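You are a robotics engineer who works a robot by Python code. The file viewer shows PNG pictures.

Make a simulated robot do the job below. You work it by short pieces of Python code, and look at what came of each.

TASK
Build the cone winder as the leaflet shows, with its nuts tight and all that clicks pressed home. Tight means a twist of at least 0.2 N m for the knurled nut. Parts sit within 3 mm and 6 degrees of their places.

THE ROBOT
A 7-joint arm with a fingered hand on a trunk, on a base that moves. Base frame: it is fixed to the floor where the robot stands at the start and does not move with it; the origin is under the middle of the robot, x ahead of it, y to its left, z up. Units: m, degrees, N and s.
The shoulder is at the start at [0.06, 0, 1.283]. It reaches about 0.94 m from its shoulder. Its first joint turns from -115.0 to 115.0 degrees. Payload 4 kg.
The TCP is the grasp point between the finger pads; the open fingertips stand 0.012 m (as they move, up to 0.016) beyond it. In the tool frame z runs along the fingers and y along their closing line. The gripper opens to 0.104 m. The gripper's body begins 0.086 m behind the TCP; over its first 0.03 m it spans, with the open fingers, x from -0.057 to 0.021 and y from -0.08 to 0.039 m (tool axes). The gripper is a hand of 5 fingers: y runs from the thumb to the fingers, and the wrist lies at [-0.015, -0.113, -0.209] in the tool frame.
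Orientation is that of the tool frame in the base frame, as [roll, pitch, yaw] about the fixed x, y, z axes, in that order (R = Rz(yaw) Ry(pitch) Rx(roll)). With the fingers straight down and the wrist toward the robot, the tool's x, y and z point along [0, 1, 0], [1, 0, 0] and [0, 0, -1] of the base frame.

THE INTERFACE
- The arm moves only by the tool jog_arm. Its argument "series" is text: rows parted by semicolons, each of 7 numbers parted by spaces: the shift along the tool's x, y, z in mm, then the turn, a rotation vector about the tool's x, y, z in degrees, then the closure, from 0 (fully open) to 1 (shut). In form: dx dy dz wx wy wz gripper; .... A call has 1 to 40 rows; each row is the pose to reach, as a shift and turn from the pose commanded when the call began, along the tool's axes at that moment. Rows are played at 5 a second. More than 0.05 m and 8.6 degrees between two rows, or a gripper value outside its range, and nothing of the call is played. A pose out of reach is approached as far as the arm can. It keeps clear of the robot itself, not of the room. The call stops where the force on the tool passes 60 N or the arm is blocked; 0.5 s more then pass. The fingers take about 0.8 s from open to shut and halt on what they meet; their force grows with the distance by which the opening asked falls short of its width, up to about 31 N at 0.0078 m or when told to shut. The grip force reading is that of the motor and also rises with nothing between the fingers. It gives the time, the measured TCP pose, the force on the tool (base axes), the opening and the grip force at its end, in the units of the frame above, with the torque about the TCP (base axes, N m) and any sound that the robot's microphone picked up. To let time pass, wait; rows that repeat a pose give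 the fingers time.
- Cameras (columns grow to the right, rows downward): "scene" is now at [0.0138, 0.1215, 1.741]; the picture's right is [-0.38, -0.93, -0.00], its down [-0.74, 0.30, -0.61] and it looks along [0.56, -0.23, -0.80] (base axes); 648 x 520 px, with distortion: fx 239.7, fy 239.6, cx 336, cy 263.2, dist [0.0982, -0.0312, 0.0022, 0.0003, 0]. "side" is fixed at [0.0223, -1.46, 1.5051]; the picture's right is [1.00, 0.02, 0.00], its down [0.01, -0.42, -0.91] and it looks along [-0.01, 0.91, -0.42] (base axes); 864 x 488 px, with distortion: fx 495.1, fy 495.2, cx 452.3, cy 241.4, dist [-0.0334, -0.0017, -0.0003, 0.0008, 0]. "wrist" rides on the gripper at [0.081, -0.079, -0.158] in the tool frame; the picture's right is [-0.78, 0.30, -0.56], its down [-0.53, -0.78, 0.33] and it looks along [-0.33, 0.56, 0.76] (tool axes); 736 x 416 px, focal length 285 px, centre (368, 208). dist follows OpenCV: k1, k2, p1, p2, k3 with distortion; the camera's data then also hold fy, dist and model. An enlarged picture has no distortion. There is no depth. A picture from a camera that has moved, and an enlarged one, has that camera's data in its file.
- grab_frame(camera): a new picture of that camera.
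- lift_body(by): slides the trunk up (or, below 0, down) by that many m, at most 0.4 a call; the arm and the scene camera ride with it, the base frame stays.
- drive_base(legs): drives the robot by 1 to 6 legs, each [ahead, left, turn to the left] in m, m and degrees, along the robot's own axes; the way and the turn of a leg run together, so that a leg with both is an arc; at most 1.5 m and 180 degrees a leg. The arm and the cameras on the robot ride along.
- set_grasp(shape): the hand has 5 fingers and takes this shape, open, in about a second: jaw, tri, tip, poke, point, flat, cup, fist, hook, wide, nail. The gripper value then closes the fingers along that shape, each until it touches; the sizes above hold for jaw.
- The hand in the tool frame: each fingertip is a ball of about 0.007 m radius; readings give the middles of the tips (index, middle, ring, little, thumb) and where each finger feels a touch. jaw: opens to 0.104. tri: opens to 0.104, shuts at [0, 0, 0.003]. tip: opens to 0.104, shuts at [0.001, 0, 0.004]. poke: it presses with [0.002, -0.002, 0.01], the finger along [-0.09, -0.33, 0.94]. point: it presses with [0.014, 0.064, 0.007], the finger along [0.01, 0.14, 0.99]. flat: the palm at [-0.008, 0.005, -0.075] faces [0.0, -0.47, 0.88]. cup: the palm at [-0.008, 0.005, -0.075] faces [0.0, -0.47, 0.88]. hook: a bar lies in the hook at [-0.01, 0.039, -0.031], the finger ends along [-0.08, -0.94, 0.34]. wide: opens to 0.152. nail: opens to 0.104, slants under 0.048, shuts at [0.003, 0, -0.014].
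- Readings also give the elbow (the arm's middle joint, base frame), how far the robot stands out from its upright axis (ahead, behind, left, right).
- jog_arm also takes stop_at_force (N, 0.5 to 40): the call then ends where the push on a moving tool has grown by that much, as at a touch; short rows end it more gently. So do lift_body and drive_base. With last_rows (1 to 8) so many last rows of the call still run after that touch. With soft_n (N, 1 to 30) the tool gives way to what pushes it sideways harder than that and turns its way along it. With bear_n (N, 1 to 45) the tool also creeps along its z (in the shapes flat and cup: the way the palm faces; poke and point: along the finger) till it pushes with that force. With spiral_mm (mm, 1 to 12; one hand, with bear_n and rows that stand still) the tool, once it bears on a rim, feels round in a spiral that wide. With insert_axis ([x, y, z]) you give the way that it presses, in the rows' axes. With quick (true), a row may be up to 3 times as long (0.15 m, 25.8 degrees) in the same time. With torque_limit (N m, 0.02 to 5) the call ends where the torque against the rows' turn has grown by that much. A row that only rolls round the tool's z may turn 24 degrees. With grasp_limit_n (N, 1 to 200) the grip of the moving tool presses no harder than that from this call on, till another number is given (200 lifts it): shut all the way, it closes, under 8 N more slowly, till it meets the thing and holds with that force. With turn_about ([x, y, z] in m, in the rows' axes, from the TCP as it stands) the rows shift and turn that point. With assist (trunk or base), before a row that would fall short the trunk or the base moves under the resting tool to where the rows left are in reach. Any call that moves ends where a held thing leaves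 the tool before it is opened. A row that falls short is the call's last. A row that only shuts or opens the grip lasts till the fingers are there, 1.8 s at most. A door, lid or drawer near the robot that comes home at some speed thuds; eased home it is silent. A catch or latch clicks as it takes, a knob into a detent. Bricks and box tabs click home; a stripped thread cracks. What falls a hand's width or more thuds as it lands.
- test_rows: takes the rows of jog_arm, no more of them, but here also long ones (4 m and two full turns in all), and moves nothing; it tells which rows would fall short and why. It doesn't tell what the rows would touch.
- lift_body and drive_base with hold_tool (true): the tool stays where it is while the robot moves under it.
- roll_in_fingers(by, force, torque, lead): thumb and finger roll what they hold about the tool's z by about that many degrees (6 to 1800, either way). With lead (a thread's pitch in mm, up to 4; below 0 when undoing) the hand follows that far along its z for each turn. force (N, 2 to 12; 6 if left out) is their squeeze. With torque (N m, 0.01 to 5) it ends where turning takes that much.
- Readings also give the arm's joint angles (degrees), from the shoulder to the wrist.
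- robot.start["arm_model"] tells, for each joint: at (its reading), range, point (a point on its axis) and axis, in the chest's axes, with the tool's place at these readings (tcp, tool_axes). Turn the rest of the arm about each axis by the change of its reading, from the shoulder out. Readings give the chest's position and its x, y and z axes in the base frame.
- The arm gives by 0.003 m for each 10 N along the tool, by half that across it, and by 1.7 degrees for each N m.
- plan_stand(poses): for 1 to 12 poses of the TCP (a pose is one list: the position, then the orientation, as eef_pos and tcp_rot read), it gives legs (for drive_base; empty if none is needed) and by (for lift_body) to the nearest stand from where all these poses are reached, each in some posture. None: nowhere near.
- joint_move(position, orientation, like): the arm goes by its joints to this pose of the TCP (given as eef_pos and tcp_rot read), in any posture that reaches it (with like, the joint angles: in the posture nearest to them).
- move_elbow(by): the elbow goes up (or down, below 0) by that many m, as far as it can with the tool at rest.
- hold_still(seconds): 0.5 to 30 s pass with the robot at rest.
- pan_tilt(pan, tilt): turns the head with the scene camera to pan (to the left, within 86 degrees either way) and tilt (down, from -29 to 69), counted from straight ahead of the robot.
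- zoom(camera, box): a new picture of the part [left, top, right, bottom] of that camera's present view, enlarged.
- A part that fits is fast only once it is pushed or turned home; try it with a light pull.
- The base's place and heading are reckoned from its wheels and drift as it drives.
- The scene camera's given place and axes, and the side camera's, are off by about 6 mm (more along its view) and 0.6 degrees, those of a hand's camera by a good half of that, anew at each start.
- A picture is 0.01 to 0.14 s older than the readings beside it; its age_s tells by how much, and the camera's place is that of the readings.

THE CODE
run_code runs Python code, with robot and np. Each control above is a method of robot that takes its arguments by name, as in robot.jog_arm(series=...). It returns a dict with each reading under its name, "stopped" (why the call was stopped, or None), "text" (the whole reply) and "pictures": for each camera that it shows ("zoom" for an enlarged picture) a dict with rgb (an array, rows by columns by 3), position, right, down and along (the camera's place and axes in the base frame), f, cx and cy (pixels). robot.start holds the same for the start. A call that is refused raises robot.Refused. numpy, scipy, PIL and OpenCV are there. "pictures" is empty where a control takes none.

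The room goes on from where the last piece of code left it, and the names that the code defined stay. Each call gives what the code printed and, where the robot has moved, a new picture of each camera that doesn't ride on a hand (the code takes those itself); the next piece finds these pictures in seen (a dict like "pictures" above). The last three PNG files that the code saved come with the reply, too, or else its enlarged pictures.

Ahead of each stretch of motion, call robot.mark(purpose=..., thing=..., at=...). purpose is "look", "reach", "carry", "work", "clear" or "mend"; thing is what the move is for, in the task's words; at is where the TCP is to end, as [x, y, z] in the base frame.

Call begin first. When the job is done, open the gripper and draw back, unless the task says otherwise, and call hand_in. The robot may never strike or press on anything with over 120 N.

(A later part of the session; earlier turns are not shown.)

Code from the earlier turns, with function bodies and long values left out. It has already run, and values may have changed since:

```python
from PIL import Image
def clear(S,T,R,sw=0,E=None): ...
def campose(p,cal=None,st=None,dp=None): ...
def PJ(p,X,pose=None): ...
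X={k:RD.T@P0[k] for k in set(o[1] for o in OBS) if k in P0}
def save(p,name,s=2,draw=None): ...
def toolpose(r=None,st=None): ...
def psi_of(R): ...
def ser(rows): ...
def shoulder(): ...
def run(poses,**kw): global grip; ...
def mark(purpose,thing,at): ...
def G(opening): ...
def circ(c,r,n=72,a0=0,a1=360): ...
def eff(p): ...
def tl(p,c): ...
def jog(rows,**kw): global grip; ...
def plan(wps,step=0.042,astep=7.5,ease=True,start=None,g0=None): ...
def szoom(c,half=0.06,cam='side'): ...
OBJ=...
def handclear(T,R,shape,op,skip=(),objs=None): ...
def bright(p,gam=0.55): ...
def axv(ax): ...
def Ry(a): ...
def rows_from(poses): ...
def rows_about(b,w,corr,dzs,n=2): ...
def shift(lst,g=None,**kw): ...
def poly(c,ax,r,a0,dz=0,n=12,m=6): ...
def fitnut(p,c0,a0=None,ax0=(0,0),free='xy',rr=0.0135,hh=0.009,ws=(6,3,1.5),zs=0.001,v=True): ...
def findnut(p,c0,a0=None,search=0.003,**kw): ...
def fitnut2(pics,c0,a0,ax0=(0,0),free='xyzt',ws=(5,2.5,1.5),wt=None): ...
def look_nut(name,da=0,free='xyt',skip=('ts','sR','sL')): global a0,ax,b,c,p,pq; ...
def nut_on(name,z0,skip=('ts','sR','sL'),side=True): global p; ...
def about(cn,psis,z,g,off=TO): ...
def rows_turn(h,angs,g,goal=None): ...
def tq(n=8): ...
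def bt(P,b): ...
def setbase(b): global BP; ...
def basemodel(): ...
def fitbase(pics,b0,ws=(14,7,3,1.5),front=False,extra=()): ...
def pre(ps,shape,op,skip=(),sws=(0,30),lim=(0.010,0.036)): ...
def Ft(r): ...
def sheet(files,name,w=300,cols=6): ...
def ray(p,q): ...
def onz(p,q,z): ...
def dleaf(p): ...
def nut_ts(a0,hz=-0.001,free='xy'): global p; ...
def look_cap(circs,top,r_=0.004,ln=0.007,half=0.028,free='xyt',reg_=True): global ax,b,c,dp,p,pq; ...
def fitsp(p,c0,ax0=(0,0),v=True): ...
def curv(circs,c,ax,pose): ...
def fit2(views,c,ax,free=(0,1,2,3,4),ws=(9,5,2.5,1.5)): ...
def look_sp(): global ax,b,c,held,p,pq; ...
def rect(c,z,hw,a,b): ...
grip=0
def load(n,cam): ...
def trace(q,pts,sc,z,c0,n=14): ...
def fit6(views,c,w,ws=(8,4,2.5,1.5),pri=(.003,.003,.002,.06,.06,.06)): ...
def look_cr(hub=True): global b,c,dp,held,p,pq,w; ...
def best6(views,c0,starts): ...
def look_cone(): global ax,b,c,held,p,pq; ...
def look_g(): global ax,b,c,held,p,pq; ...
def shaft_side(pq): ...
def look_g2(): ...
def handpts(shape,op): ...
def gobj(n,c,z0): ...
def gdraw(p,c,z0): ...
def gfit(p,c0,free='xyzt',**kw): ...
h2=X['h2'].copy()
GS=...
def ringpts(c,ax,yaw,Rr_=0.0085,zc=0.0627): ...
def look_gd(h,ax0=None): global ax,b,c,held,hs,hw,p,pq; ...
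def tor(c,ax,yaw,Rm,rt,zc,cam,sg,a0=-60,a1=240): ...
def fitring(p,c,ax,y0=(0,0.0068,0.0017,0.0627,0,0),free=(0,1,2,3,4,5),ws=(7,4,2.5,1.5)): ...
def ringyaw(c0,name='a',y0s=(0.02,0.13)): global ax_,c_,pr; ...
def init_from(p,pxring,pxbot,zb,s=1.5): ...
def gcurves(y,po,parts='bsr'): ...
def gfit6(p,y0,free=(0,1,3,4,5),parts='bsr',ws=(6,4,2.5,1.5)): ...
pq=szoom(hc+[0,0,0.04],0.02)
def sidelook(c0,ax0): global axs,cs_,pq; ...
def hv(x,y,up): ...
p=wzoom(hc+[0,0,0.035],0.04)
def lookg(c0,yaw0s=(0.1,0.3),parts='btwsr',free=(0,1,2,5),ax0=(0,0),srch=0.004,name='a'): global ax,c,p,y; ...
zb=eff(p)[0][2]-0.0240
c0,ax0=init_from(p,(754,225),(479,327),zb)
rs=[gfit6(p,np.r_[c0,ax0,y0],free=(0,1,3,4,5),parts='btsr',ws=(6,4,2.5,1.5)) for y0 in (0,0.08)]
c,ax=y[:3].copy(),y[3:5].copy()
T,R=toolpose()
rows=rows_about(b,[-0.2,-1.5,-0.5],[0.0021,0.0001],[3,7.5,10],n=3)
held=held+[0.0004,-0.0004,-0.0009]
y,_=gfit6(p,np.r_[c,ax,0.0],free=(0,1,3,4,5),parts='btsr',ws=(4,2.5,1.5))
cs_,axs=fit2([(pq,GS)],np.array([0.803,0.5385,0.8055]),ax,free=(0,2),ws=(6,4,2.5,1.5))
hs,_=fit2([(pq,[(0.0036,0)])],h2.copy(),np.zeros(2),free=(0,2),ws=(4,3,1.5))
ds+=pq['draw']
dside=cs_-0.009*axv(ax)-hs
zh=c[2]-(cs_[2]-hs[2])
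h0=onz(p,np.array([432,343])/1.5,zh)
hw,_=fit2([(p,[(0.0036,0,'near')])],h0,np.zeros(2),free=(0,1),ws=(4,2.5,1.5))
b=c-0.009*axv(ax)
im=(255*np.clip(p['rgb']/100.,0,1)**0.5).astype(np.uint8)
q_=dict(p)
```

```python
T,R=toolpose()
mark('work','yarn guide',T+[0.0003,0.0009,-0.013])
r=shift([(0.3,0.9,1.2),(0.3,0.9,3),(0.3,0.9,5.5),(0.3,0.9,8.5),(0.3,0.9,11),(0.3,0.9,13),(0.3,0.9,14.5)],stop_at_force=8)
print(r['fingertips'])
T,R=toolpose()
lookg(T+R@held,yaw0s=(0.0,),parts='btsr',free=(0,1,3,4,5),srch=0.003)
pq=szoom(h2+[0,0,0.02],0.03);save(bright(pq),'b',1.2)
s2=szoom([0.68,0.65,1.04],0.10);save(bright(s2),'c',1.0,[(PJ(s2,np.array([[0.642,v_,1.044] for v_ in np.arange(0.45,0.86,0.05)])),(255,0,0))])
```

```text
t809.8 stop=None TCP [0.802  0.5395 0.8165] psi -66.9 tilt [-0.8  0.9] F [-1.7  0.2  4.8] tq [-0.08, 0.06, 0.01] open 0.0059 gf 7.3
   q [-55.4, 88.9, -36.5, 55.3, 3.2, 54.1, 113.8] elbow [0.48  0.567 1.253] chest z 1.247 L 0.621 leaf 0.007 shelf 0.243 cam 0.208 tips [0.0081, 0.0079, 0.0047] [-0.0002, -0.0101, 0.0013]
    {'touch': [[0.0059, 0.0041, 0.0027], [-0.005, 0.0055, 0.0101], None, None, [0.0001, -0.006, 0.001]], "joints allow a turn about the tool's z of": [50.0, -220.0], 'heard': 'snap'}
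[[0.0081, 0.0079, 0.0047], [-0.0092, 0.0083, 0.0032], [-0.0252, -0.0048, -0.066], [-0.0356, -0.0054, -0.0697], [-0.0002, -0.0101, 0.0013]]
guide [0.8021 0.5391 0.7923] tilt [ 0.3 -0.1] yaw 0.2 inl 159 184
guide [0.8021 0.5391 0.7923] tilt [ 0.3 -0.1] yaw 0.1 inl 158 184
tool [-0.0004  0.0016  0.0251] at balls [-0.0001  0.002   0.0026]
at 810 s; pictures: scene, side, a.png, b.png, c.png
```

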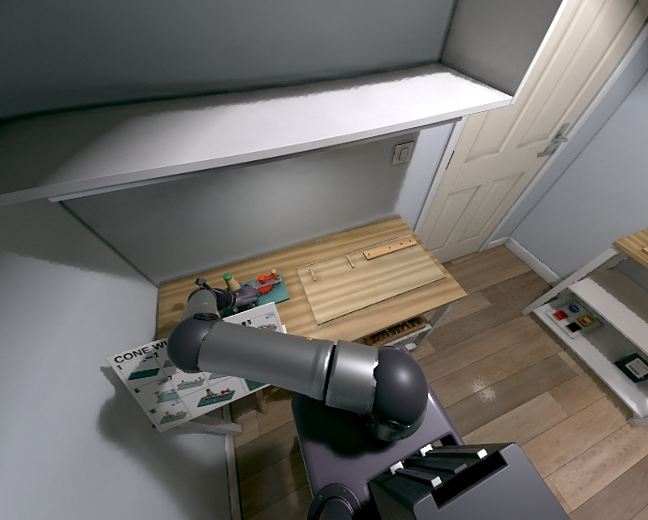

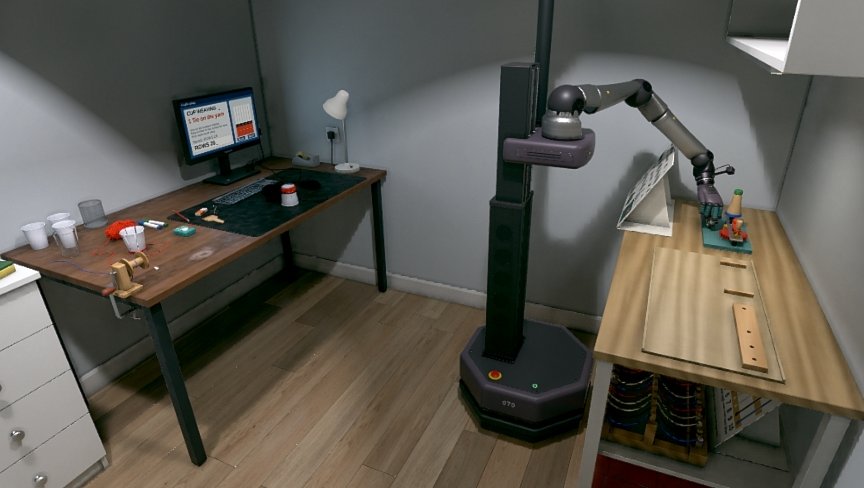

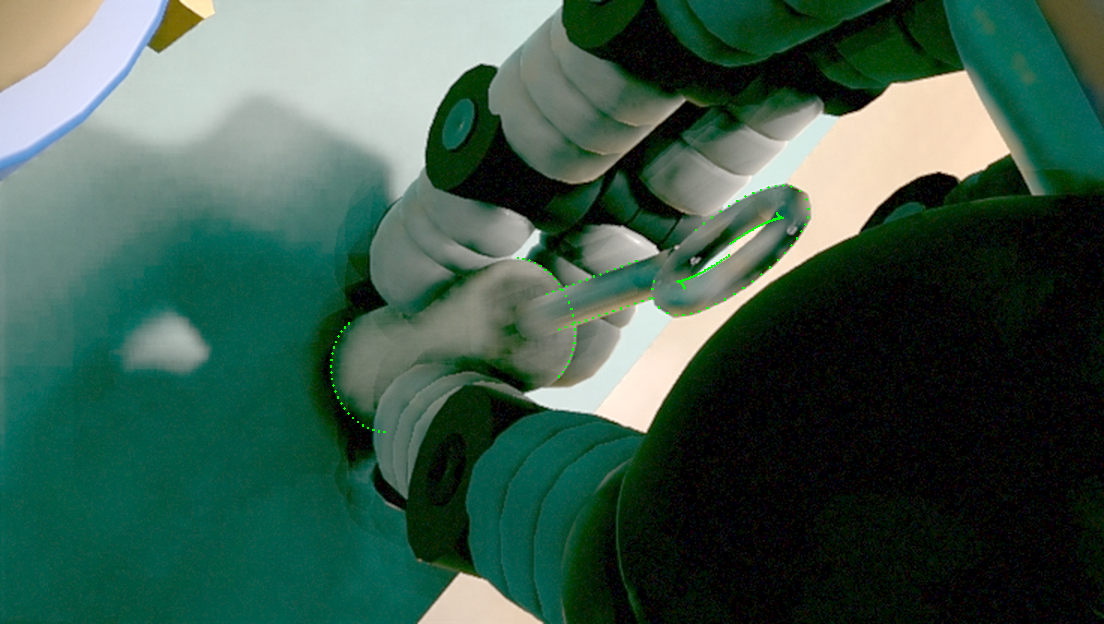

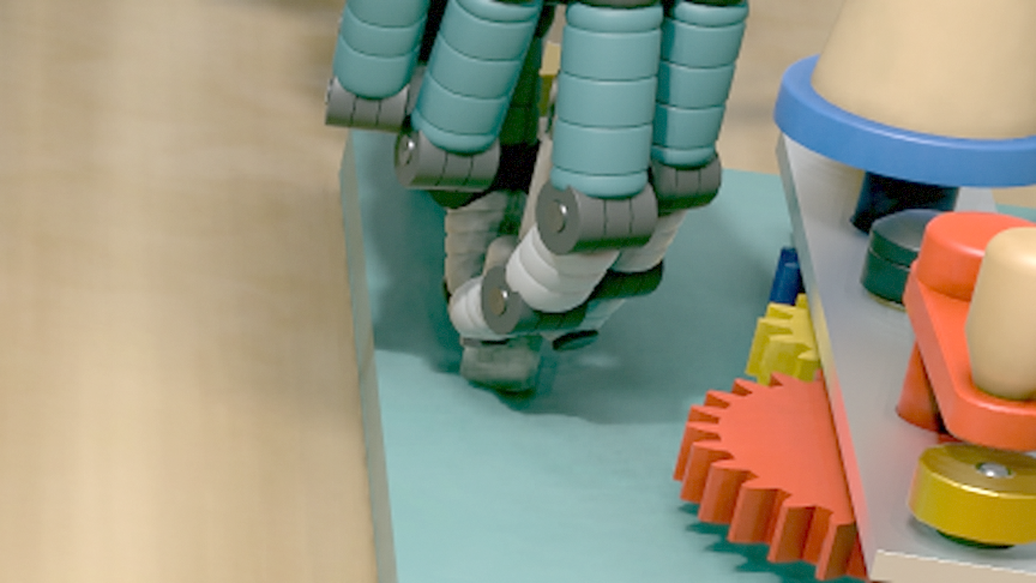

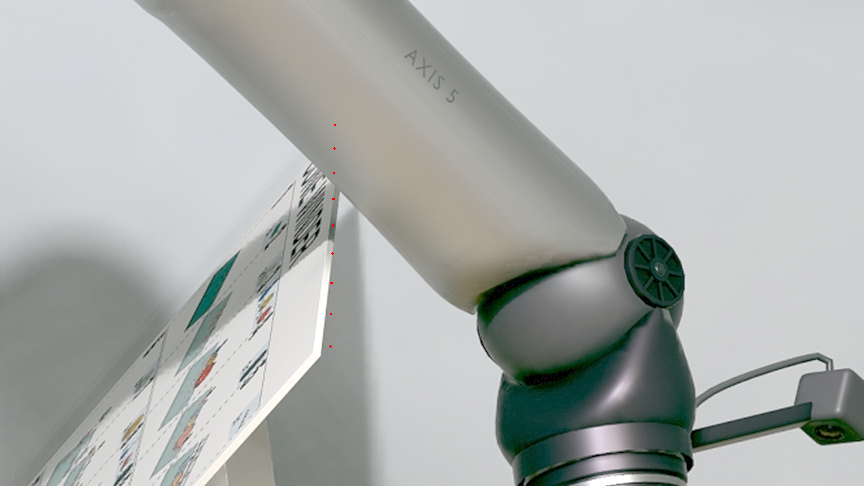

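```python
OBJ.update(gobj('b',np.array([0.8025,0.5395]),0.7935))
T,R=toolpose();g_=G(0.030)
ps=[(T+[0,0,0.001],R,g_)]+[(T+[0.0005,-0.0005,dz],R,g_) for dz in (0.008,0.028,0.058)]
e=(0.452,0.675,0.818,0)
ps+=plan([(0.80,0.54,0.93,-63,g_),(0.765,0.55,1.04,-50,g_),(0.66,0.58,1.105,-32,g_),(0.545,0.625,1.06,-16,g_),(0.475,0.665,0.92,-4,g_),(*e,g_)],start=ps[-1][:2],g0=g_,step=0.045)
P_,r__,lab_=handpts('tri',0.030)
for t,R_,g in ps:
    a=np.array([clear(shoulder(),t,R_,sw) for sw in (-60,-30,0,30,60)])
    print(np.round(t,3),'psi %.0f'%psi_of(R_),'hand-leaf %.3f'%(dleaf(t+P_@R_.T)-r__).min(),'L %.2f leaf %.3f shelf %.3f cam %.3f'%(a[0,0],*np.nanmin(a[:,1:],0)),handclear(t,R_,'tri',0.03)[0][:2])
r_=robot.test_rows(series=ser(rows_from(ps)));print(r_['text'][:300])
LFc=np.array([[0.6456,0.861,1.043],[0.638,0.437,1.043],[0.676,0.433,0.7818],[0.486,0.436,0.7817]])
s2=szoom([0.6,0.5,0.9],0.2);save(bright(s2),'a',1.4,[(PJ(s2,LFc),(255,0,0)),(PJ(s2,np.array([X[k] for k in ('leafTL','leafTR','footBR','leafBR')])),(0,0,255))])
```

```text
[0.802 0.539 0.818] psi -67 hand-leaf 0.122 L 0.62 leaf -0.006 shelf 0.154 cam 0.208 (np.float64(6.2), 'br')
[0.803 0.539 0.824] psi -67 hand-leaf 0.118 L 0.62 leaf -0.000 shelf 0.149 cam 0.206 (np.float64(5.5), 'br')
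[0.803 0.539 0.844] psi -67 hand-leaf 0.108 L 0.61 leaf 0.015 shelf 0.139 cam 0.202 (np.float64(5.5), 'br')
[0.803 0.539 0.874] psi -67 hand-leaf 0.094 L 0.60 leaf 0.039 shelf 0.126 cam 0.200 (np.float64(6.8), 'br')
[0.802 0.539 0.899] psi -65 hand-leaf 0.086 L 0.59 leaf 0.059 shelf 0.117 cam 0.199 (np.float64(25.8), 'br')
[0.798 0.541 0.944] psi -62 hand-leaf 0.083 L 0.58 leaf 0.077 shelf 0.103 cam 0.200 (np.float64(58.6), 'cone')
[0.788 0.543 0.988] psi -57 hand-leaf 0.092 L 0.56 leaf 0.082 shelf 0.094 cam 0.202 (np.float64(75.3), 'cone')
[0.771 0.548 1.029] psi -52 hand-leaf 0.089 L 0.53 leaf 0.096 shelf 0.090 cam 0.208 (np.float64(109.2), 'cone')
[0.744 0.556 1.064] psi -45 hand-leaf 0.075 L 0.51 leaf 0.111 shelf 0.091 cam 0.212 (np.float64(148.5), 'cone')
[0.709 0.565 1.089] psi -39 hand-leaf 0.054 L 0.48 leaf 0.127 shelf 0.101 cam 0.219 (np.float64(188.3), 'cone')
[0.669 0.577 1.104] psi -33 hand-leaf 0.049 L 0.45 leaf 0.143 shelf 0.109 cam 0.228 (np.float64(225.8), 'cone')
[0.626 0.592 1.1  ] psi -27 hand-leaf 0.045 L 0.43 leaf 0.150 shelf 0.111 cam 0.231 (np.float64(254.6), 'cone')
[0.587 0.607 1.085] psi -22 hand-leaf 0.044 L 0.41 leaf 0.155 shelf 0.111 cam 0.236 (np.float64(278.2), 'cone')
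[0.551 0.622 1.064] psi -17 hand-leaf 0.059 L 0.39 leaf 0.162 shelf 0.113 cam 0.243 (np.float64(290.9), 'ar')
[0.522 0.637 1.033] psi -12 hand-leaf 0.068 L 0.39 leaf 0.165 shelf 0.115 cam 0.247 (np.float64(293.8), 'ar')
[0.502 0.649 0.995] psi -9 hand-leaf 0.066 L 0.39 leaf 0.163 shelf 0.120 cam 0.247 (np.float64(292.2), 'ar')
[0.486 0.659 0.954] psi -6 hand-leaf 0.060 L 0.39 leaf 0.156 shelf 0.131 cam 0.245 (np.float64(288.3), 'ar')
[0.473 0.666 0.912] psi -4 hand-leaf 0.051 L 0.40 leaf 0.146 shelf 0.147 cam 0.239 (np.float64(287.6), 'ar')
[0.461 0.672 0.869] psi -2 hand-leaf 0.039 L 0.42 leaf 0.134 shelf 0.168 cam 0.231 (np.float64(289.6), 'nutT')
[0.454 0.674 0.834] psi -0 hand-leaf 0.028 L 0.43 leaf 0.122 shelf 0.188 cam 0.221 (np.float64(289.3), 'discs')
[0.452 0.675 0.818] psi 0 hand-leaf 0.022 L 0.44 leaf 0.116 shelf 0.197 cam 0.215 (np.float64(288.8), 'discs')
every row is in reach
fingertips at the last pose, as now bent (base frame): [[0.681, 0.465, 0.812], [0.674, 0.449, 0.813], [0.657, 0.439, 0.882], [0.652, 0.429, 0.886], [0.661, 0.464, 0.814]]
at 810 s; pictures: scene, side, a.png
```

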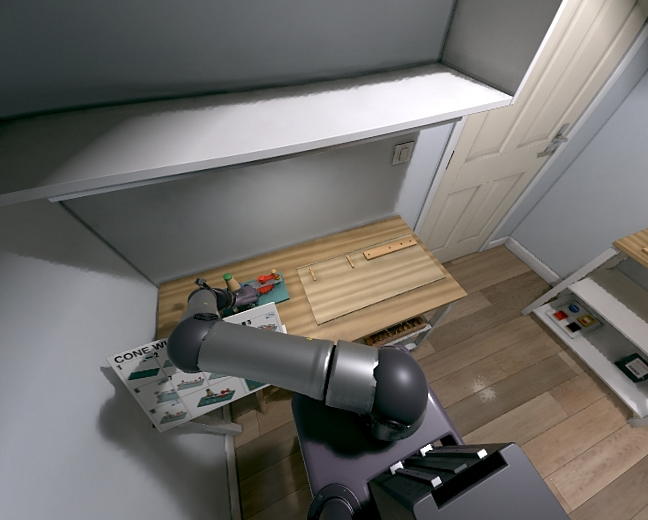

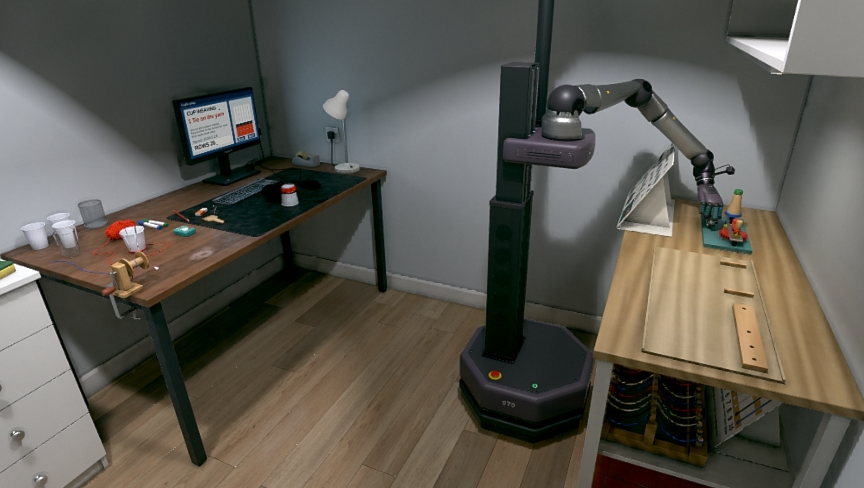

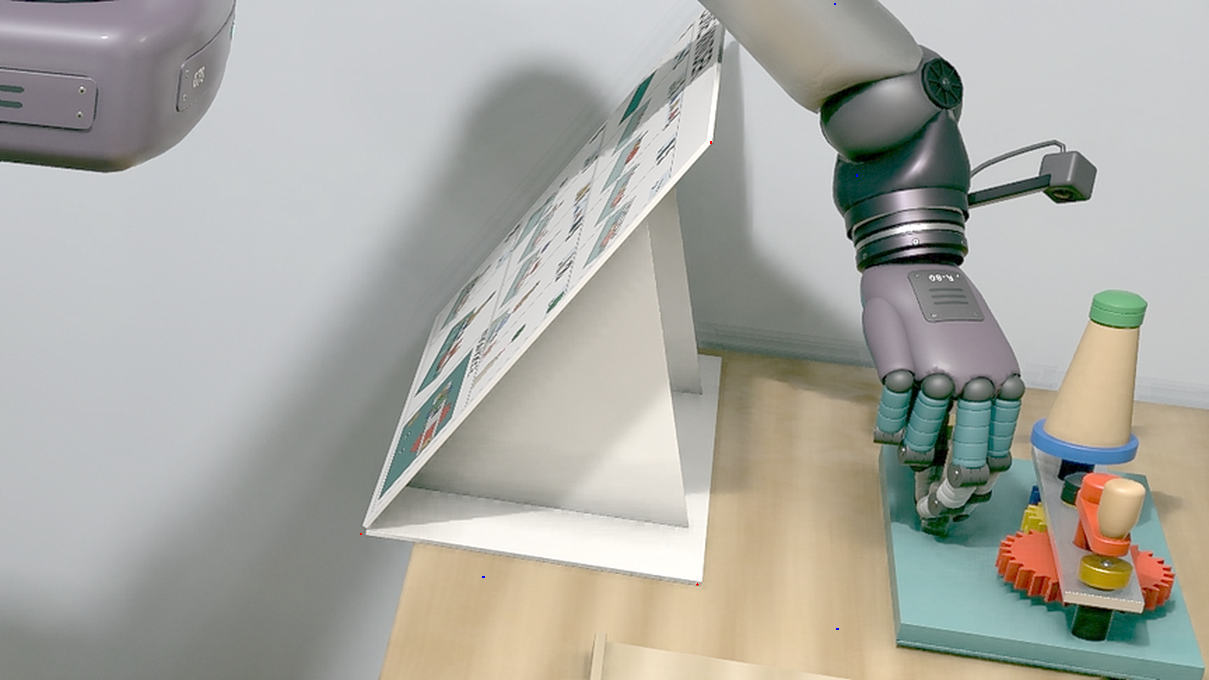

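```python
mark('clear','yarn guide',ps[3][0])
mark('mend','leaflet stand',e)
r=run(ps)
s2=szoom([0.6,0.55,0.9],0.2);save(bright(s2),'a',1.3,[(PJ(s2,LFc),(255,0,0))])
s3=szoom([0.85,0.53,0.86],0.085);save(bright(s3),'b',1.5)
s4=szoom([0.85,0.54,0.84],0.13,'scene');save(bright(s4),'c',1.7)
```

```text
t816.2 stop=None TCP [0.4497 0.6758 0.8162] psi -0.1 tilt [-0.4  0.1] F [-0.4 -0.7  0.6] tq [0.0, 0.0, -0.02] open 0.0301 gf 0.1
   q [-104.2, 73.8, -25.1, 101.6, -52.4, 16.7, 147.9] elbow [0.201 0.604 1.342] chest z 1.246 L 0.442 leaf 0.118 shelf 0.480 cam 0.217 tips [0.0086, 0.0223, 0.0035] [0.0001, -0.0228, 0.0034]
    {"joints allow a turn about the tool's z of": [140.0, 0.0]}
at 816 s; pictures: scene, side, a.png, b.png, c.png
```

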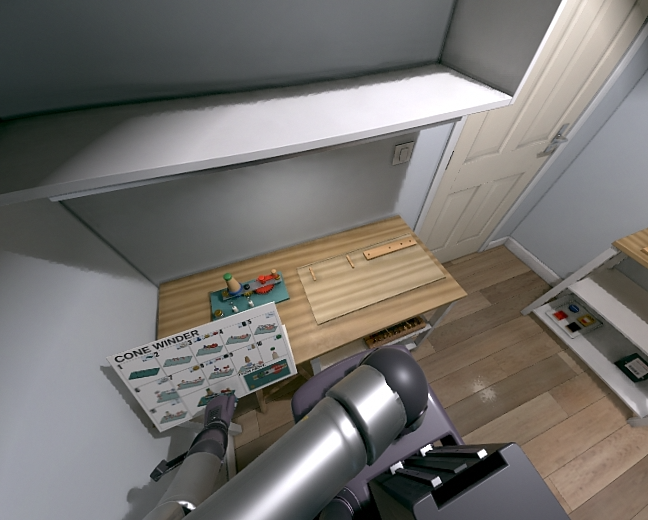

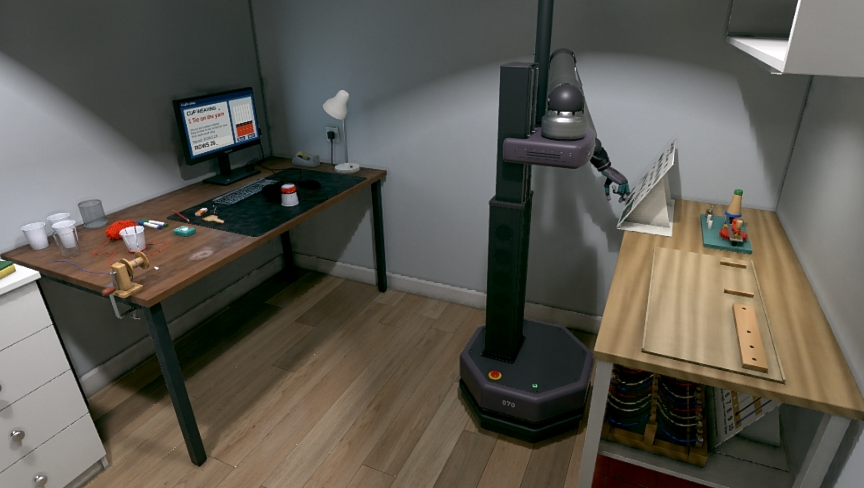

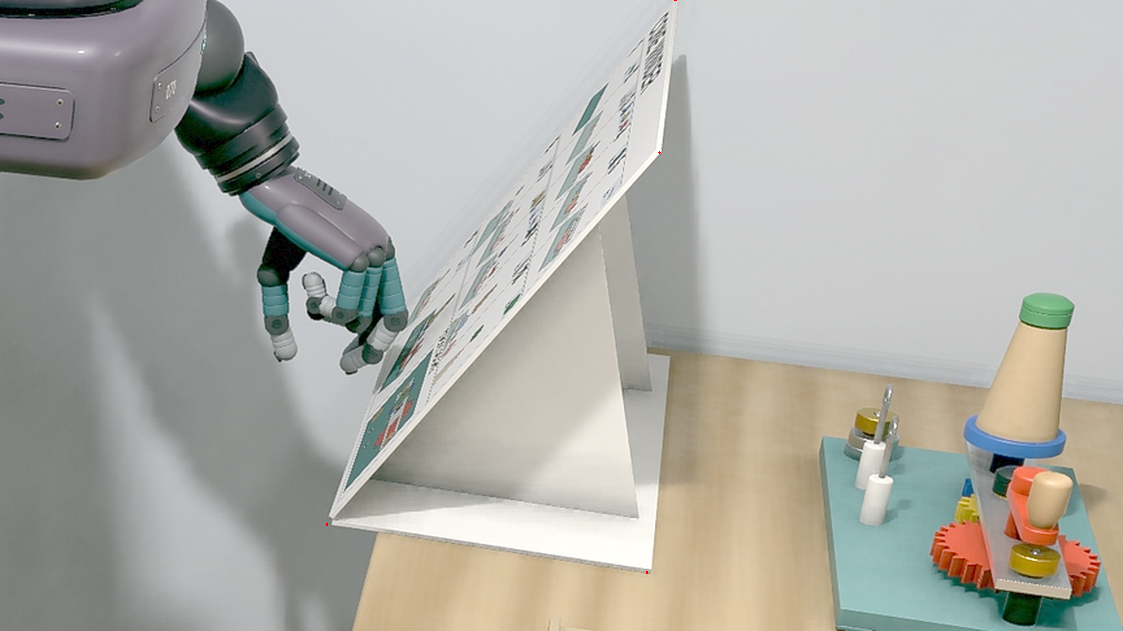

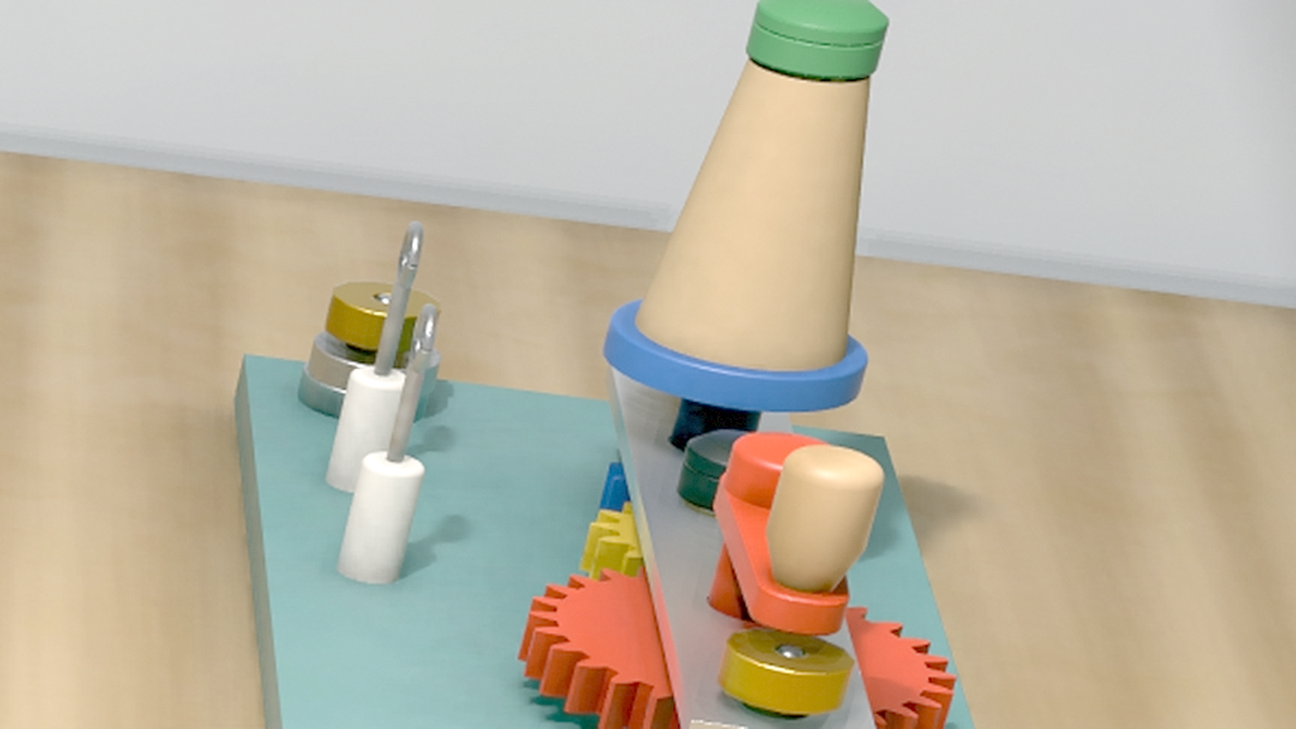

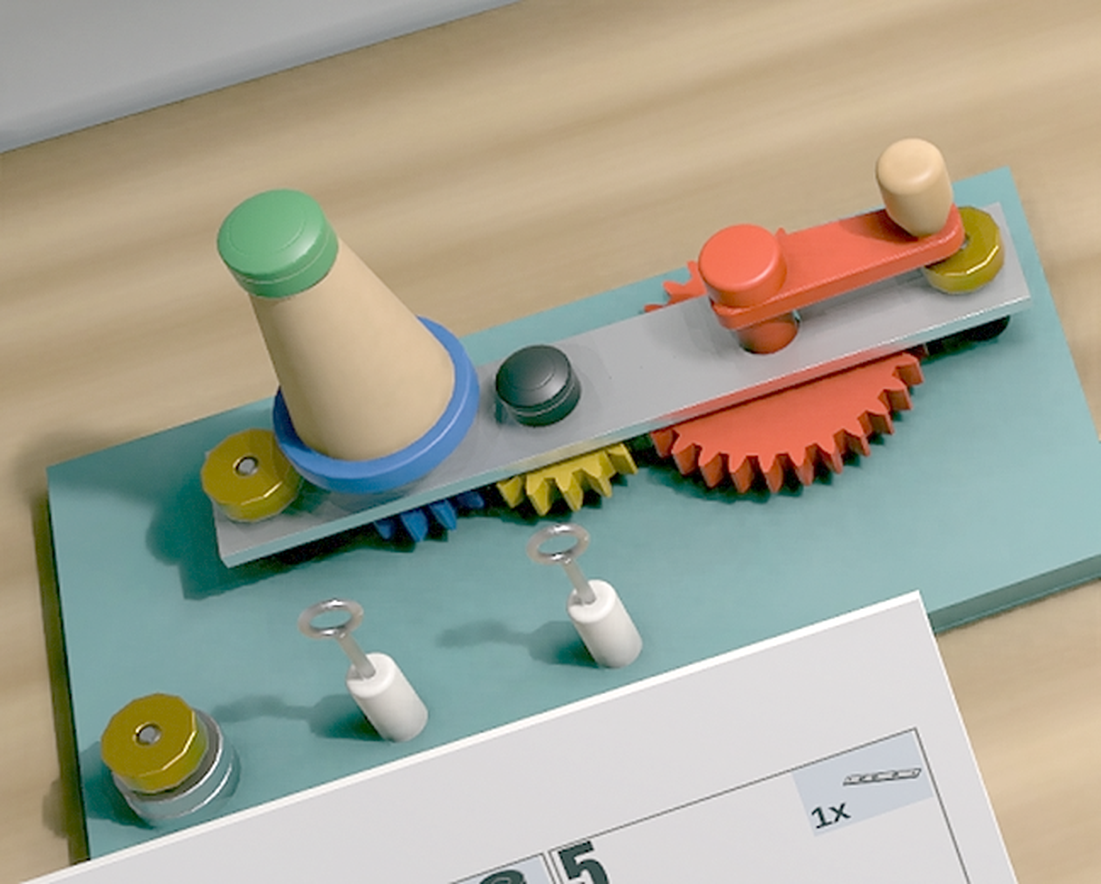

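```python
T,R=toolpose()
L1=[(8,0,0),(19,0,0),(30,-4,0.5),(42,-11,1),(54,-18,1),(60,-22,1)]
r_=robot.test_rows(series=ser([np.r_[R.T@np.array([a,b_,-z_]),0,0,0,grip] for a,b_,z_ in L1+[(95,-43,1)]]));print(r_['text'][:100])
assert r_['text'].startswith('every row')
mark('mend','leaflet stand',T+[0.060,-0.022,-0.001])
r=shift(L1,stop_at_force=16)
def leafpics():
    global sA,sB
    sA=szoom([0.63,0.5,0.9],0.2);save(bright(sA),'a',1.5,[(PJ(sA,np.concatenate([k+0.0015*np.c_[np.cos(np.arange(12)),0*np.arange(12),np.sin(np.arange(12))] for k in LFc])),(255,0,0)),(PJ(sA,np.concatenate([X[k]+0.0015*np.c_[np.cos(np.arange(12)),0*np.arange(12),np.sin(np.arange(12))] for k in ('leafTL','leafTR','footBR','leafBR')])),(0,0,255))])
    sB=szoom([0.66,0.63,0.98],0.26,'scene');save(bright(sB),'b',1.8,[(PJ(sB,np.concatenate([circ(k,0.002,12) for k in LFc])),(255,0,0)),(PJ(sB,np.concatenate([circ(X[k],0.002,12) for k in ('leafTL','leafTR','footBR','leafBR')])),(0,0,255))])
leafpics()
```

```text
every row is in reach
fingertips at the last pose, as now bent (base frame): [[0.767, 0.386, 0.81], 
t819.4 stop=None TCP [0.5105 0.6539 0.8161] psi -0.0 tilt [-0.4  0. ] F [-2.   0.8  0.1] tq [-0.04, -0.04, 0.02] open 0.0303 gf 0.0
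   q [-101.8, 77.5, -32.6, 103.0, -54.1, 6.9, 147.5] elbow [0.212 0.611 1.325] chest z 1.2459 L 0.435 leaf 0.065 shelf 0.451 cam 0.164 tips [0.0086, 0.0223, 0.0035] [0.0001, -0.0228, 0.0034]
    {'touch': [None, [-0.0082, 0.0429, -0.0023], None, None, None], "joints allow a turn about the tool's z of": [150.0, 0.0]}
at 819 s; pictures: scene, side, a.png, b.png
```

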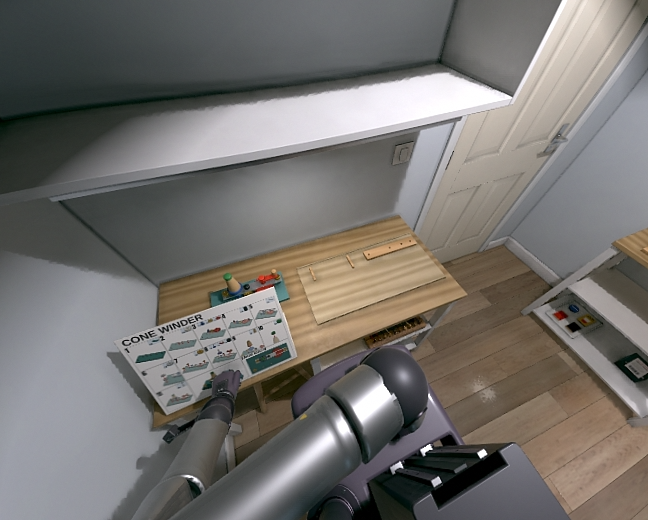

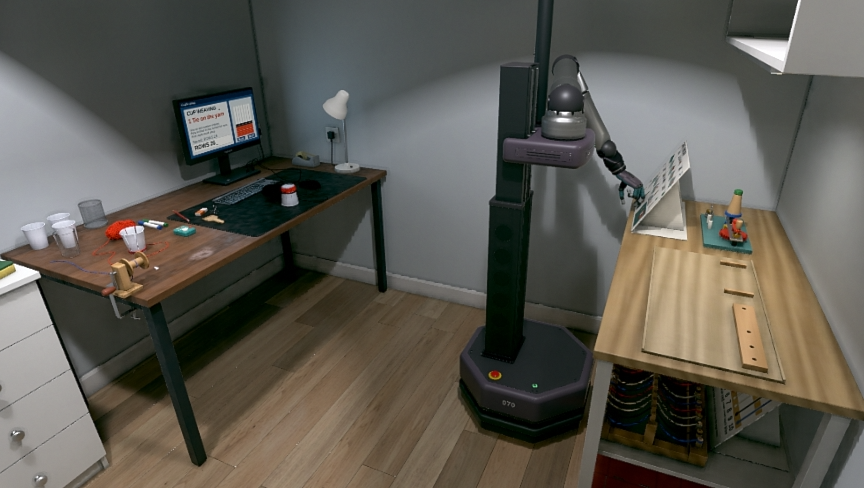

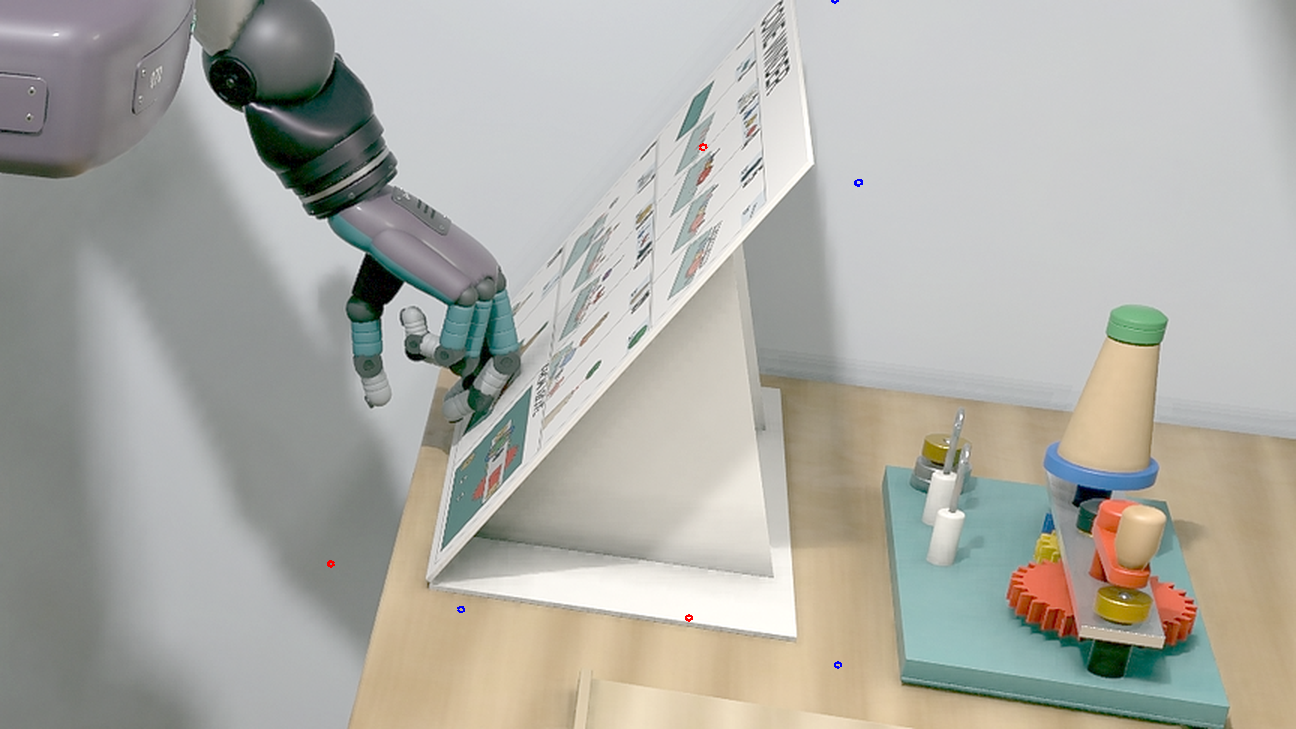

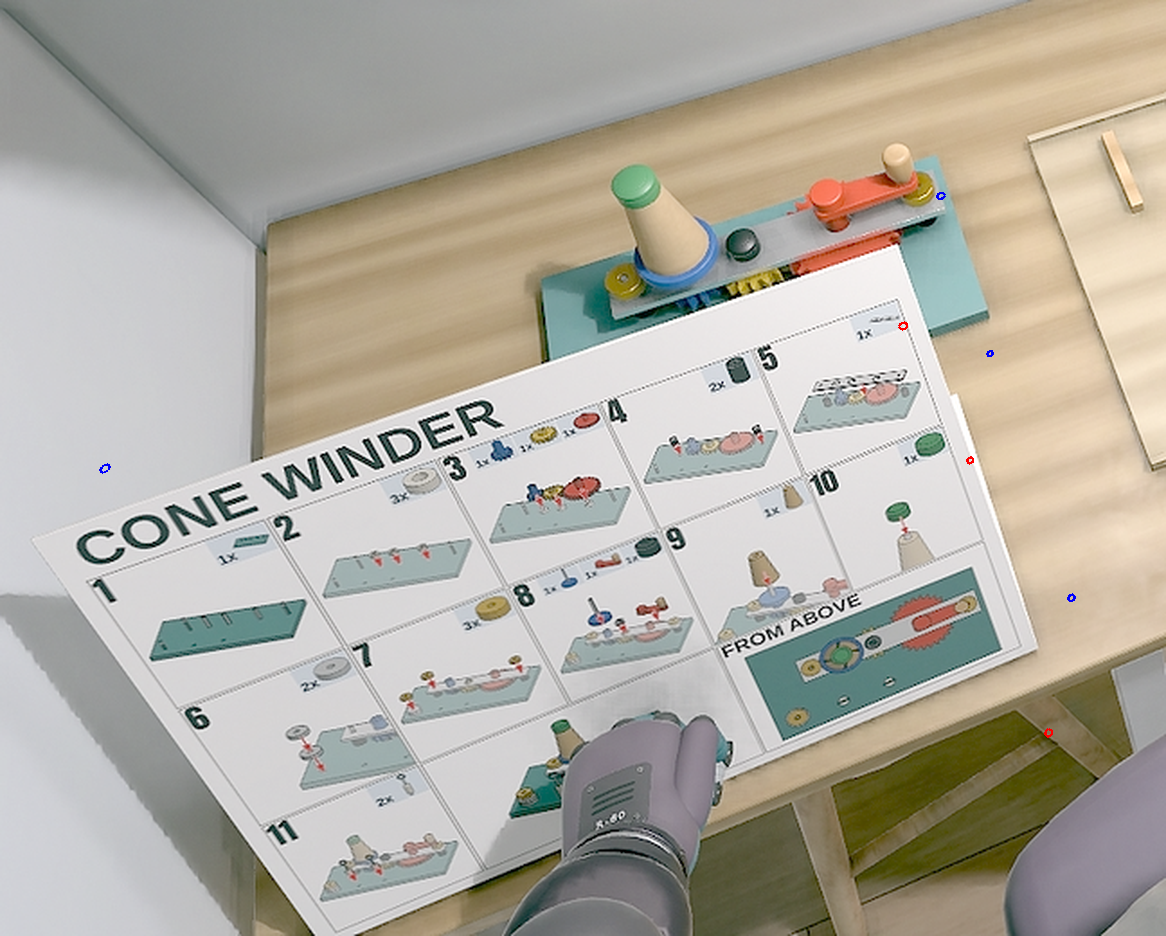

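```python
def leafpos(tl_,tr_,br_,s=1.8):
    a=onz(sB,np.array(tl_)/s,1.043);b_=onz(sB,np.array(tr_)/s,1.043);c_=onz(sB,np.array(br_)/s,0.7817)
    print('TL',a,(a-X['leafTL'])*1e3,'\nTR',b_,(b_-X['leafTR'])*1e3,'\nBR',c_,(c_-X['leafBR'])*1e3,'yaw',np.degrees(np.arctan2(-(a-b_)[0],(a-b_)[1])))
leafpos((32,538),(899,243),(1037,649))
print('side TR',onz(sA,np.array((813,162))/1.5,1.043),'foot',onz(sA,np.array((796,636))/1.5,0.7818))
```

```text
TL [0.6853 0.8484 1.043 ] [-25.1826  29.7084   0.1379] 
TR [0.6896 0.427  1.043 ] [-21.1601  29.464    0.1377] 
BR [0.5373 0.428  0.7817] [-22.0669  30.5537   0.0045] yaw 0.5875131396464378
side TR [0.69   0.4296 1.043 ] foot [0.7297 0.43   0.7818]
at 819 s; pictures: none, as the robot has not moved
```

```python
T,R=toolpose()
mark('mend','leaflet stand',T+[0.023,-0.022,-0.001])
r=shift([(5,-5,0.3),(12,-12,0.7),(19,-18,1),(23,-22,1)],stop_at_force=14)
leafpics()
```

```text
t821.3 stop=None TCP [0.5325 0.6316 0.8145] psi -0.0 tilt [-0.4  0. ] F [-1.4  1.1  0.9] tq [-0.05, -0.05, 0.01] open 0.0303 gf 0.0
   q [-103.2, 81.2, -38.2, 105.3, -53.1, -0.6, 148.4] elbow [0.201 0.614 1.299] chest z 1.2459 L 0.425 leaf 0.045 shelf 0.447 cam 0.144 tips [0.0086, 0.0223, 0.0035] [0.0001, -0.0228, 0.0034]
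    {'touch': [None, [-0.009, 0.043, -0.0017], None, None, None], "joints allow a turn about the tool's z of": [150.0, 0.0]}
at 821 s; pictures: scene, side, a.png, b.png
```

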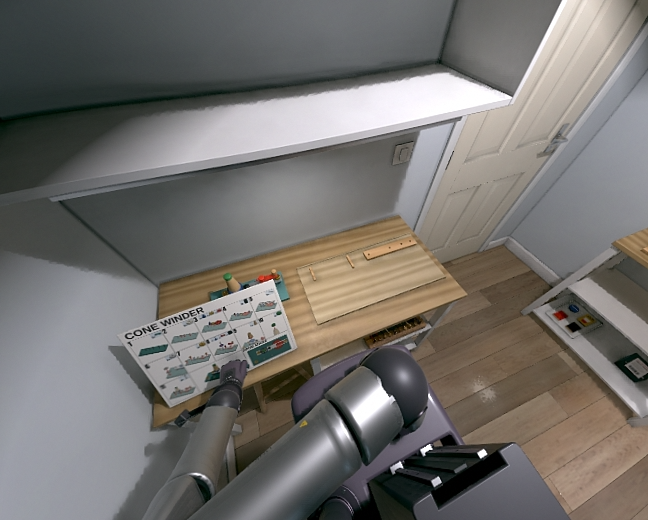

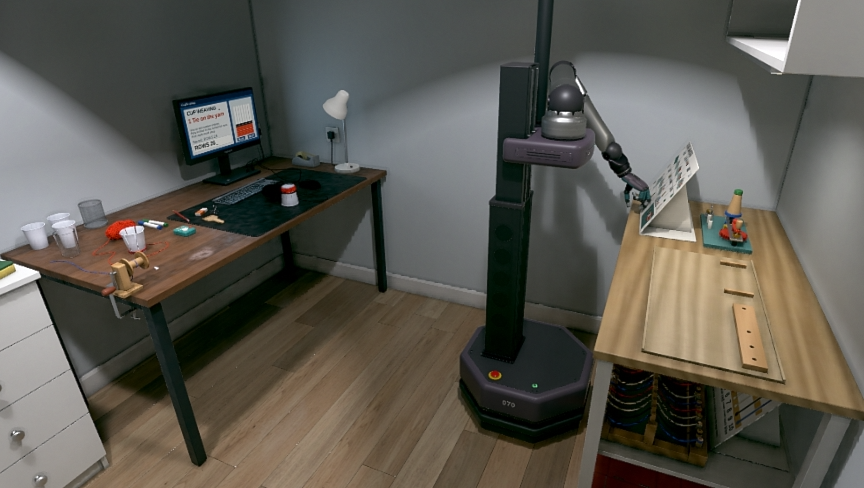

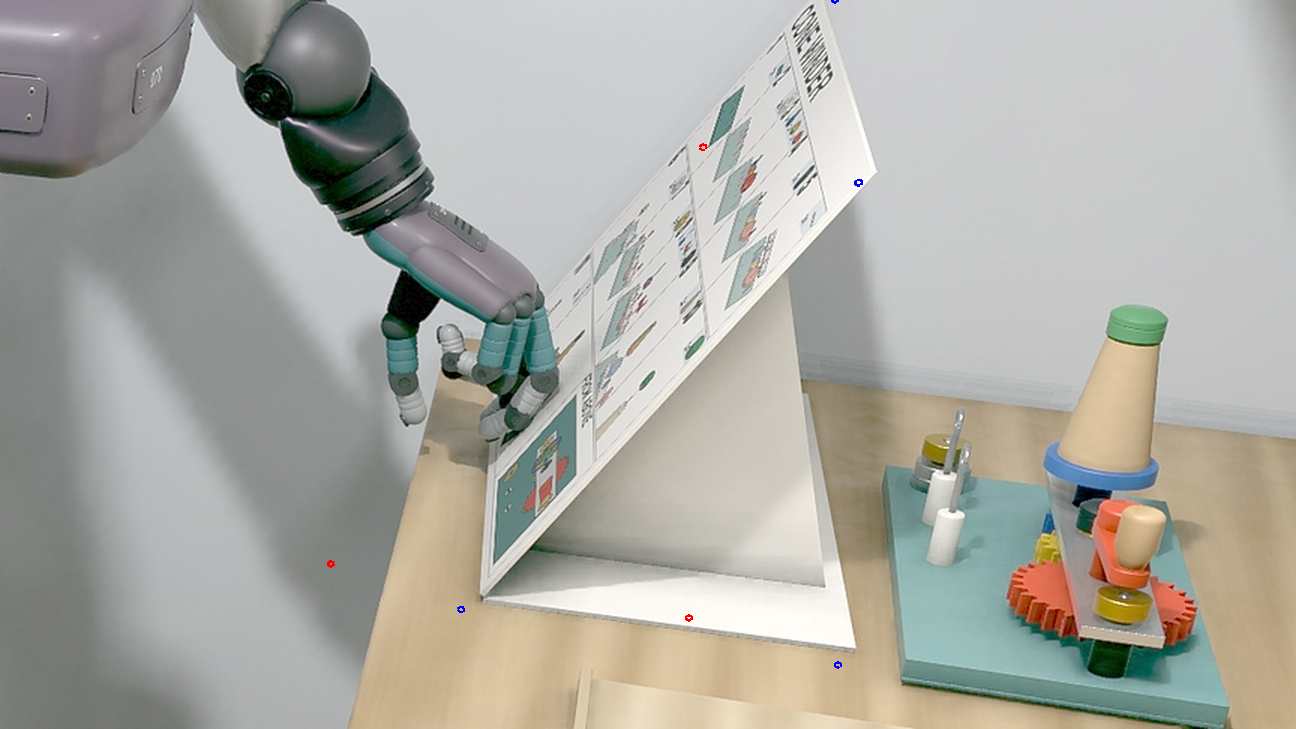

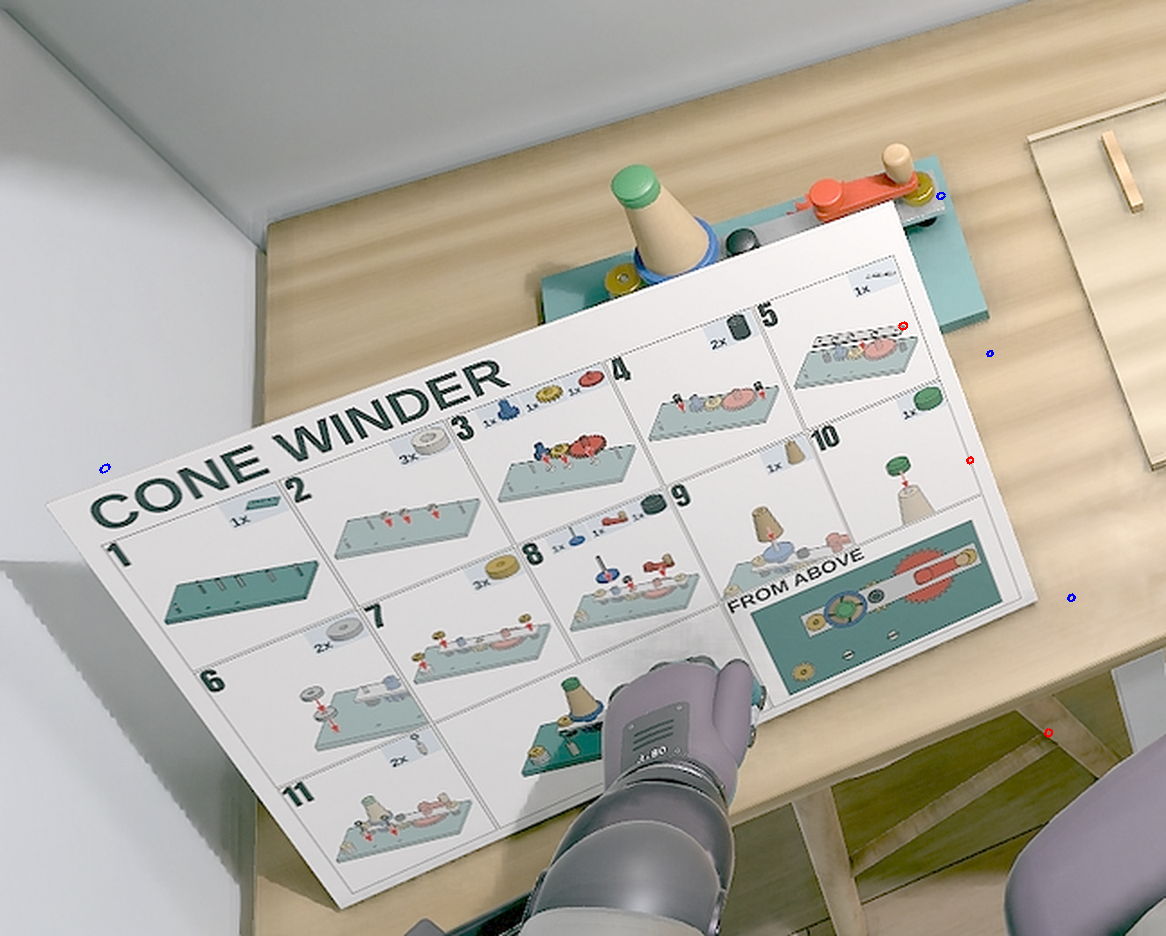

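```python
leafpos((47,502),(892,200),(1036,602))
print('side TR',onz(sA,np.array((876,173))/1.5,1.043),'foot',onz(sA,np.array((855,649))/1.5,0.7818))
print(robot.start.keys())
```

```text
TL [0.7025 0.8436 1.043 ] [-7.9572 24.8355  0.1379] 
TR [0.7188 0.4238 1.043 ] [ 8.1039 26.2919  0.1377] 
BR [0.566  0.4199 0.7817] [ 6.6725 22.385   0.0045] yaw 2.232049403554219
side TR [0.7192 0.4201 1.043 ] foot [0.7588 0.4238 0.7818]
dict_keys(['stopped', 'text', 'clock', 'eef_pos', 'tcp_rot', 'contact_force', 'torque', 'opening', 'gripper_force', 'shape', 'fingertips', 'joint angles', 'elbow', 'trunk travel left (down, up)', 'robot x, y, heading', 'stands out', 'chest position', 'chest axes', 'head pan, tilt', 'pictures', 'arm_model'])
at 821 s; pictures: none, as the robot has not moved
```

```python
LT=np.array([0.705,1.044]);LB=np.array([0.553,0.781]);LV=[0.42,0.845]
T,R=toolpose();g0=grip
e=(0.47,0.62,0.95,-15)
ps=plan([(0.515,0.631,0.826,0,g0),(0.485,0.627,0.875,-6,0.4),(*e,0)],step=0.035)
for t,R_,g in ps:
    P_,r__,lab_=handpts('tri',0.104*(1-g));print(np.round(t,3),round(g,2),'%.3f'%(dleaf(t+P_@R_.T)-r__).min())
r_=robot.test_rows(series=ser(rows_from(ps)));print(r_['text'][:200]);assert r_['text'].startswith('every row')
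mark('clear','leaflet stand',e)
r=run(ps,grasp_limit_n=200)
now=robot.grab_frame(camera='side')['pictures']['side']['rgb'];st0=robot.start['pictures']['side']['rgb']
Image.fromarray(np.hstack([st0[100:440,560:864],now[100:440,560:864]])).resize((1520,850),Image.BICUBIC).save('a.png')
Image.fromarray(np.vstack([st0,now])).save('b.png')
s3=szoom([0.85,0.53,0.865],0.095);save(bright(s3),'c',1.5)
```

```text
[0.517 0.631 0.824] 0.71 0.020
[0.497 0.629 0.85 ] 0.58 0.045
[0.483 0.627 0.88 ] 0.37 0.064
[0.475 0.624 0.912] 0.19 0.080
[0.471 0.621 0.938] 0.06 0.091
[0.47 0.62 0.95] 0.0 0.095
every row is in reach
fingertips at the last pose, as now bent (base frame): [[0.692, 0.395, 0.945], [0.682, 0.38, 0.945], [0.649, 0.385, 1.004], [0.641, 0.377, 1.011], [0.651, 0.414, 0.946]]
t823.6 stop=None TCP [0.471  0.6205 0.9485] psi -14.5 tilt [0.1 0.2] F [ 0.1 -0.4  0.7] tq [-0.03, 0.03, -0.01] open 0.0963 gf 0.1
   q [-97.3, 48.4, -22.3, 115.9, -44.4, 29.5, 137.3] elbow [0.249 0.539 1.48 ] chest z 1.2464 L 0.371 leaf 0.218 shelf 0.401 cam 0.294 tips [0.009, 0.0536, 0.0043] [0.0004, -0.0593, 0.0012]
    {"joints allow a turn about the tool's z of": [150.0, -10.0]}
at 825 s; pictures: scene, side, a.png, b.png, c.png
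```

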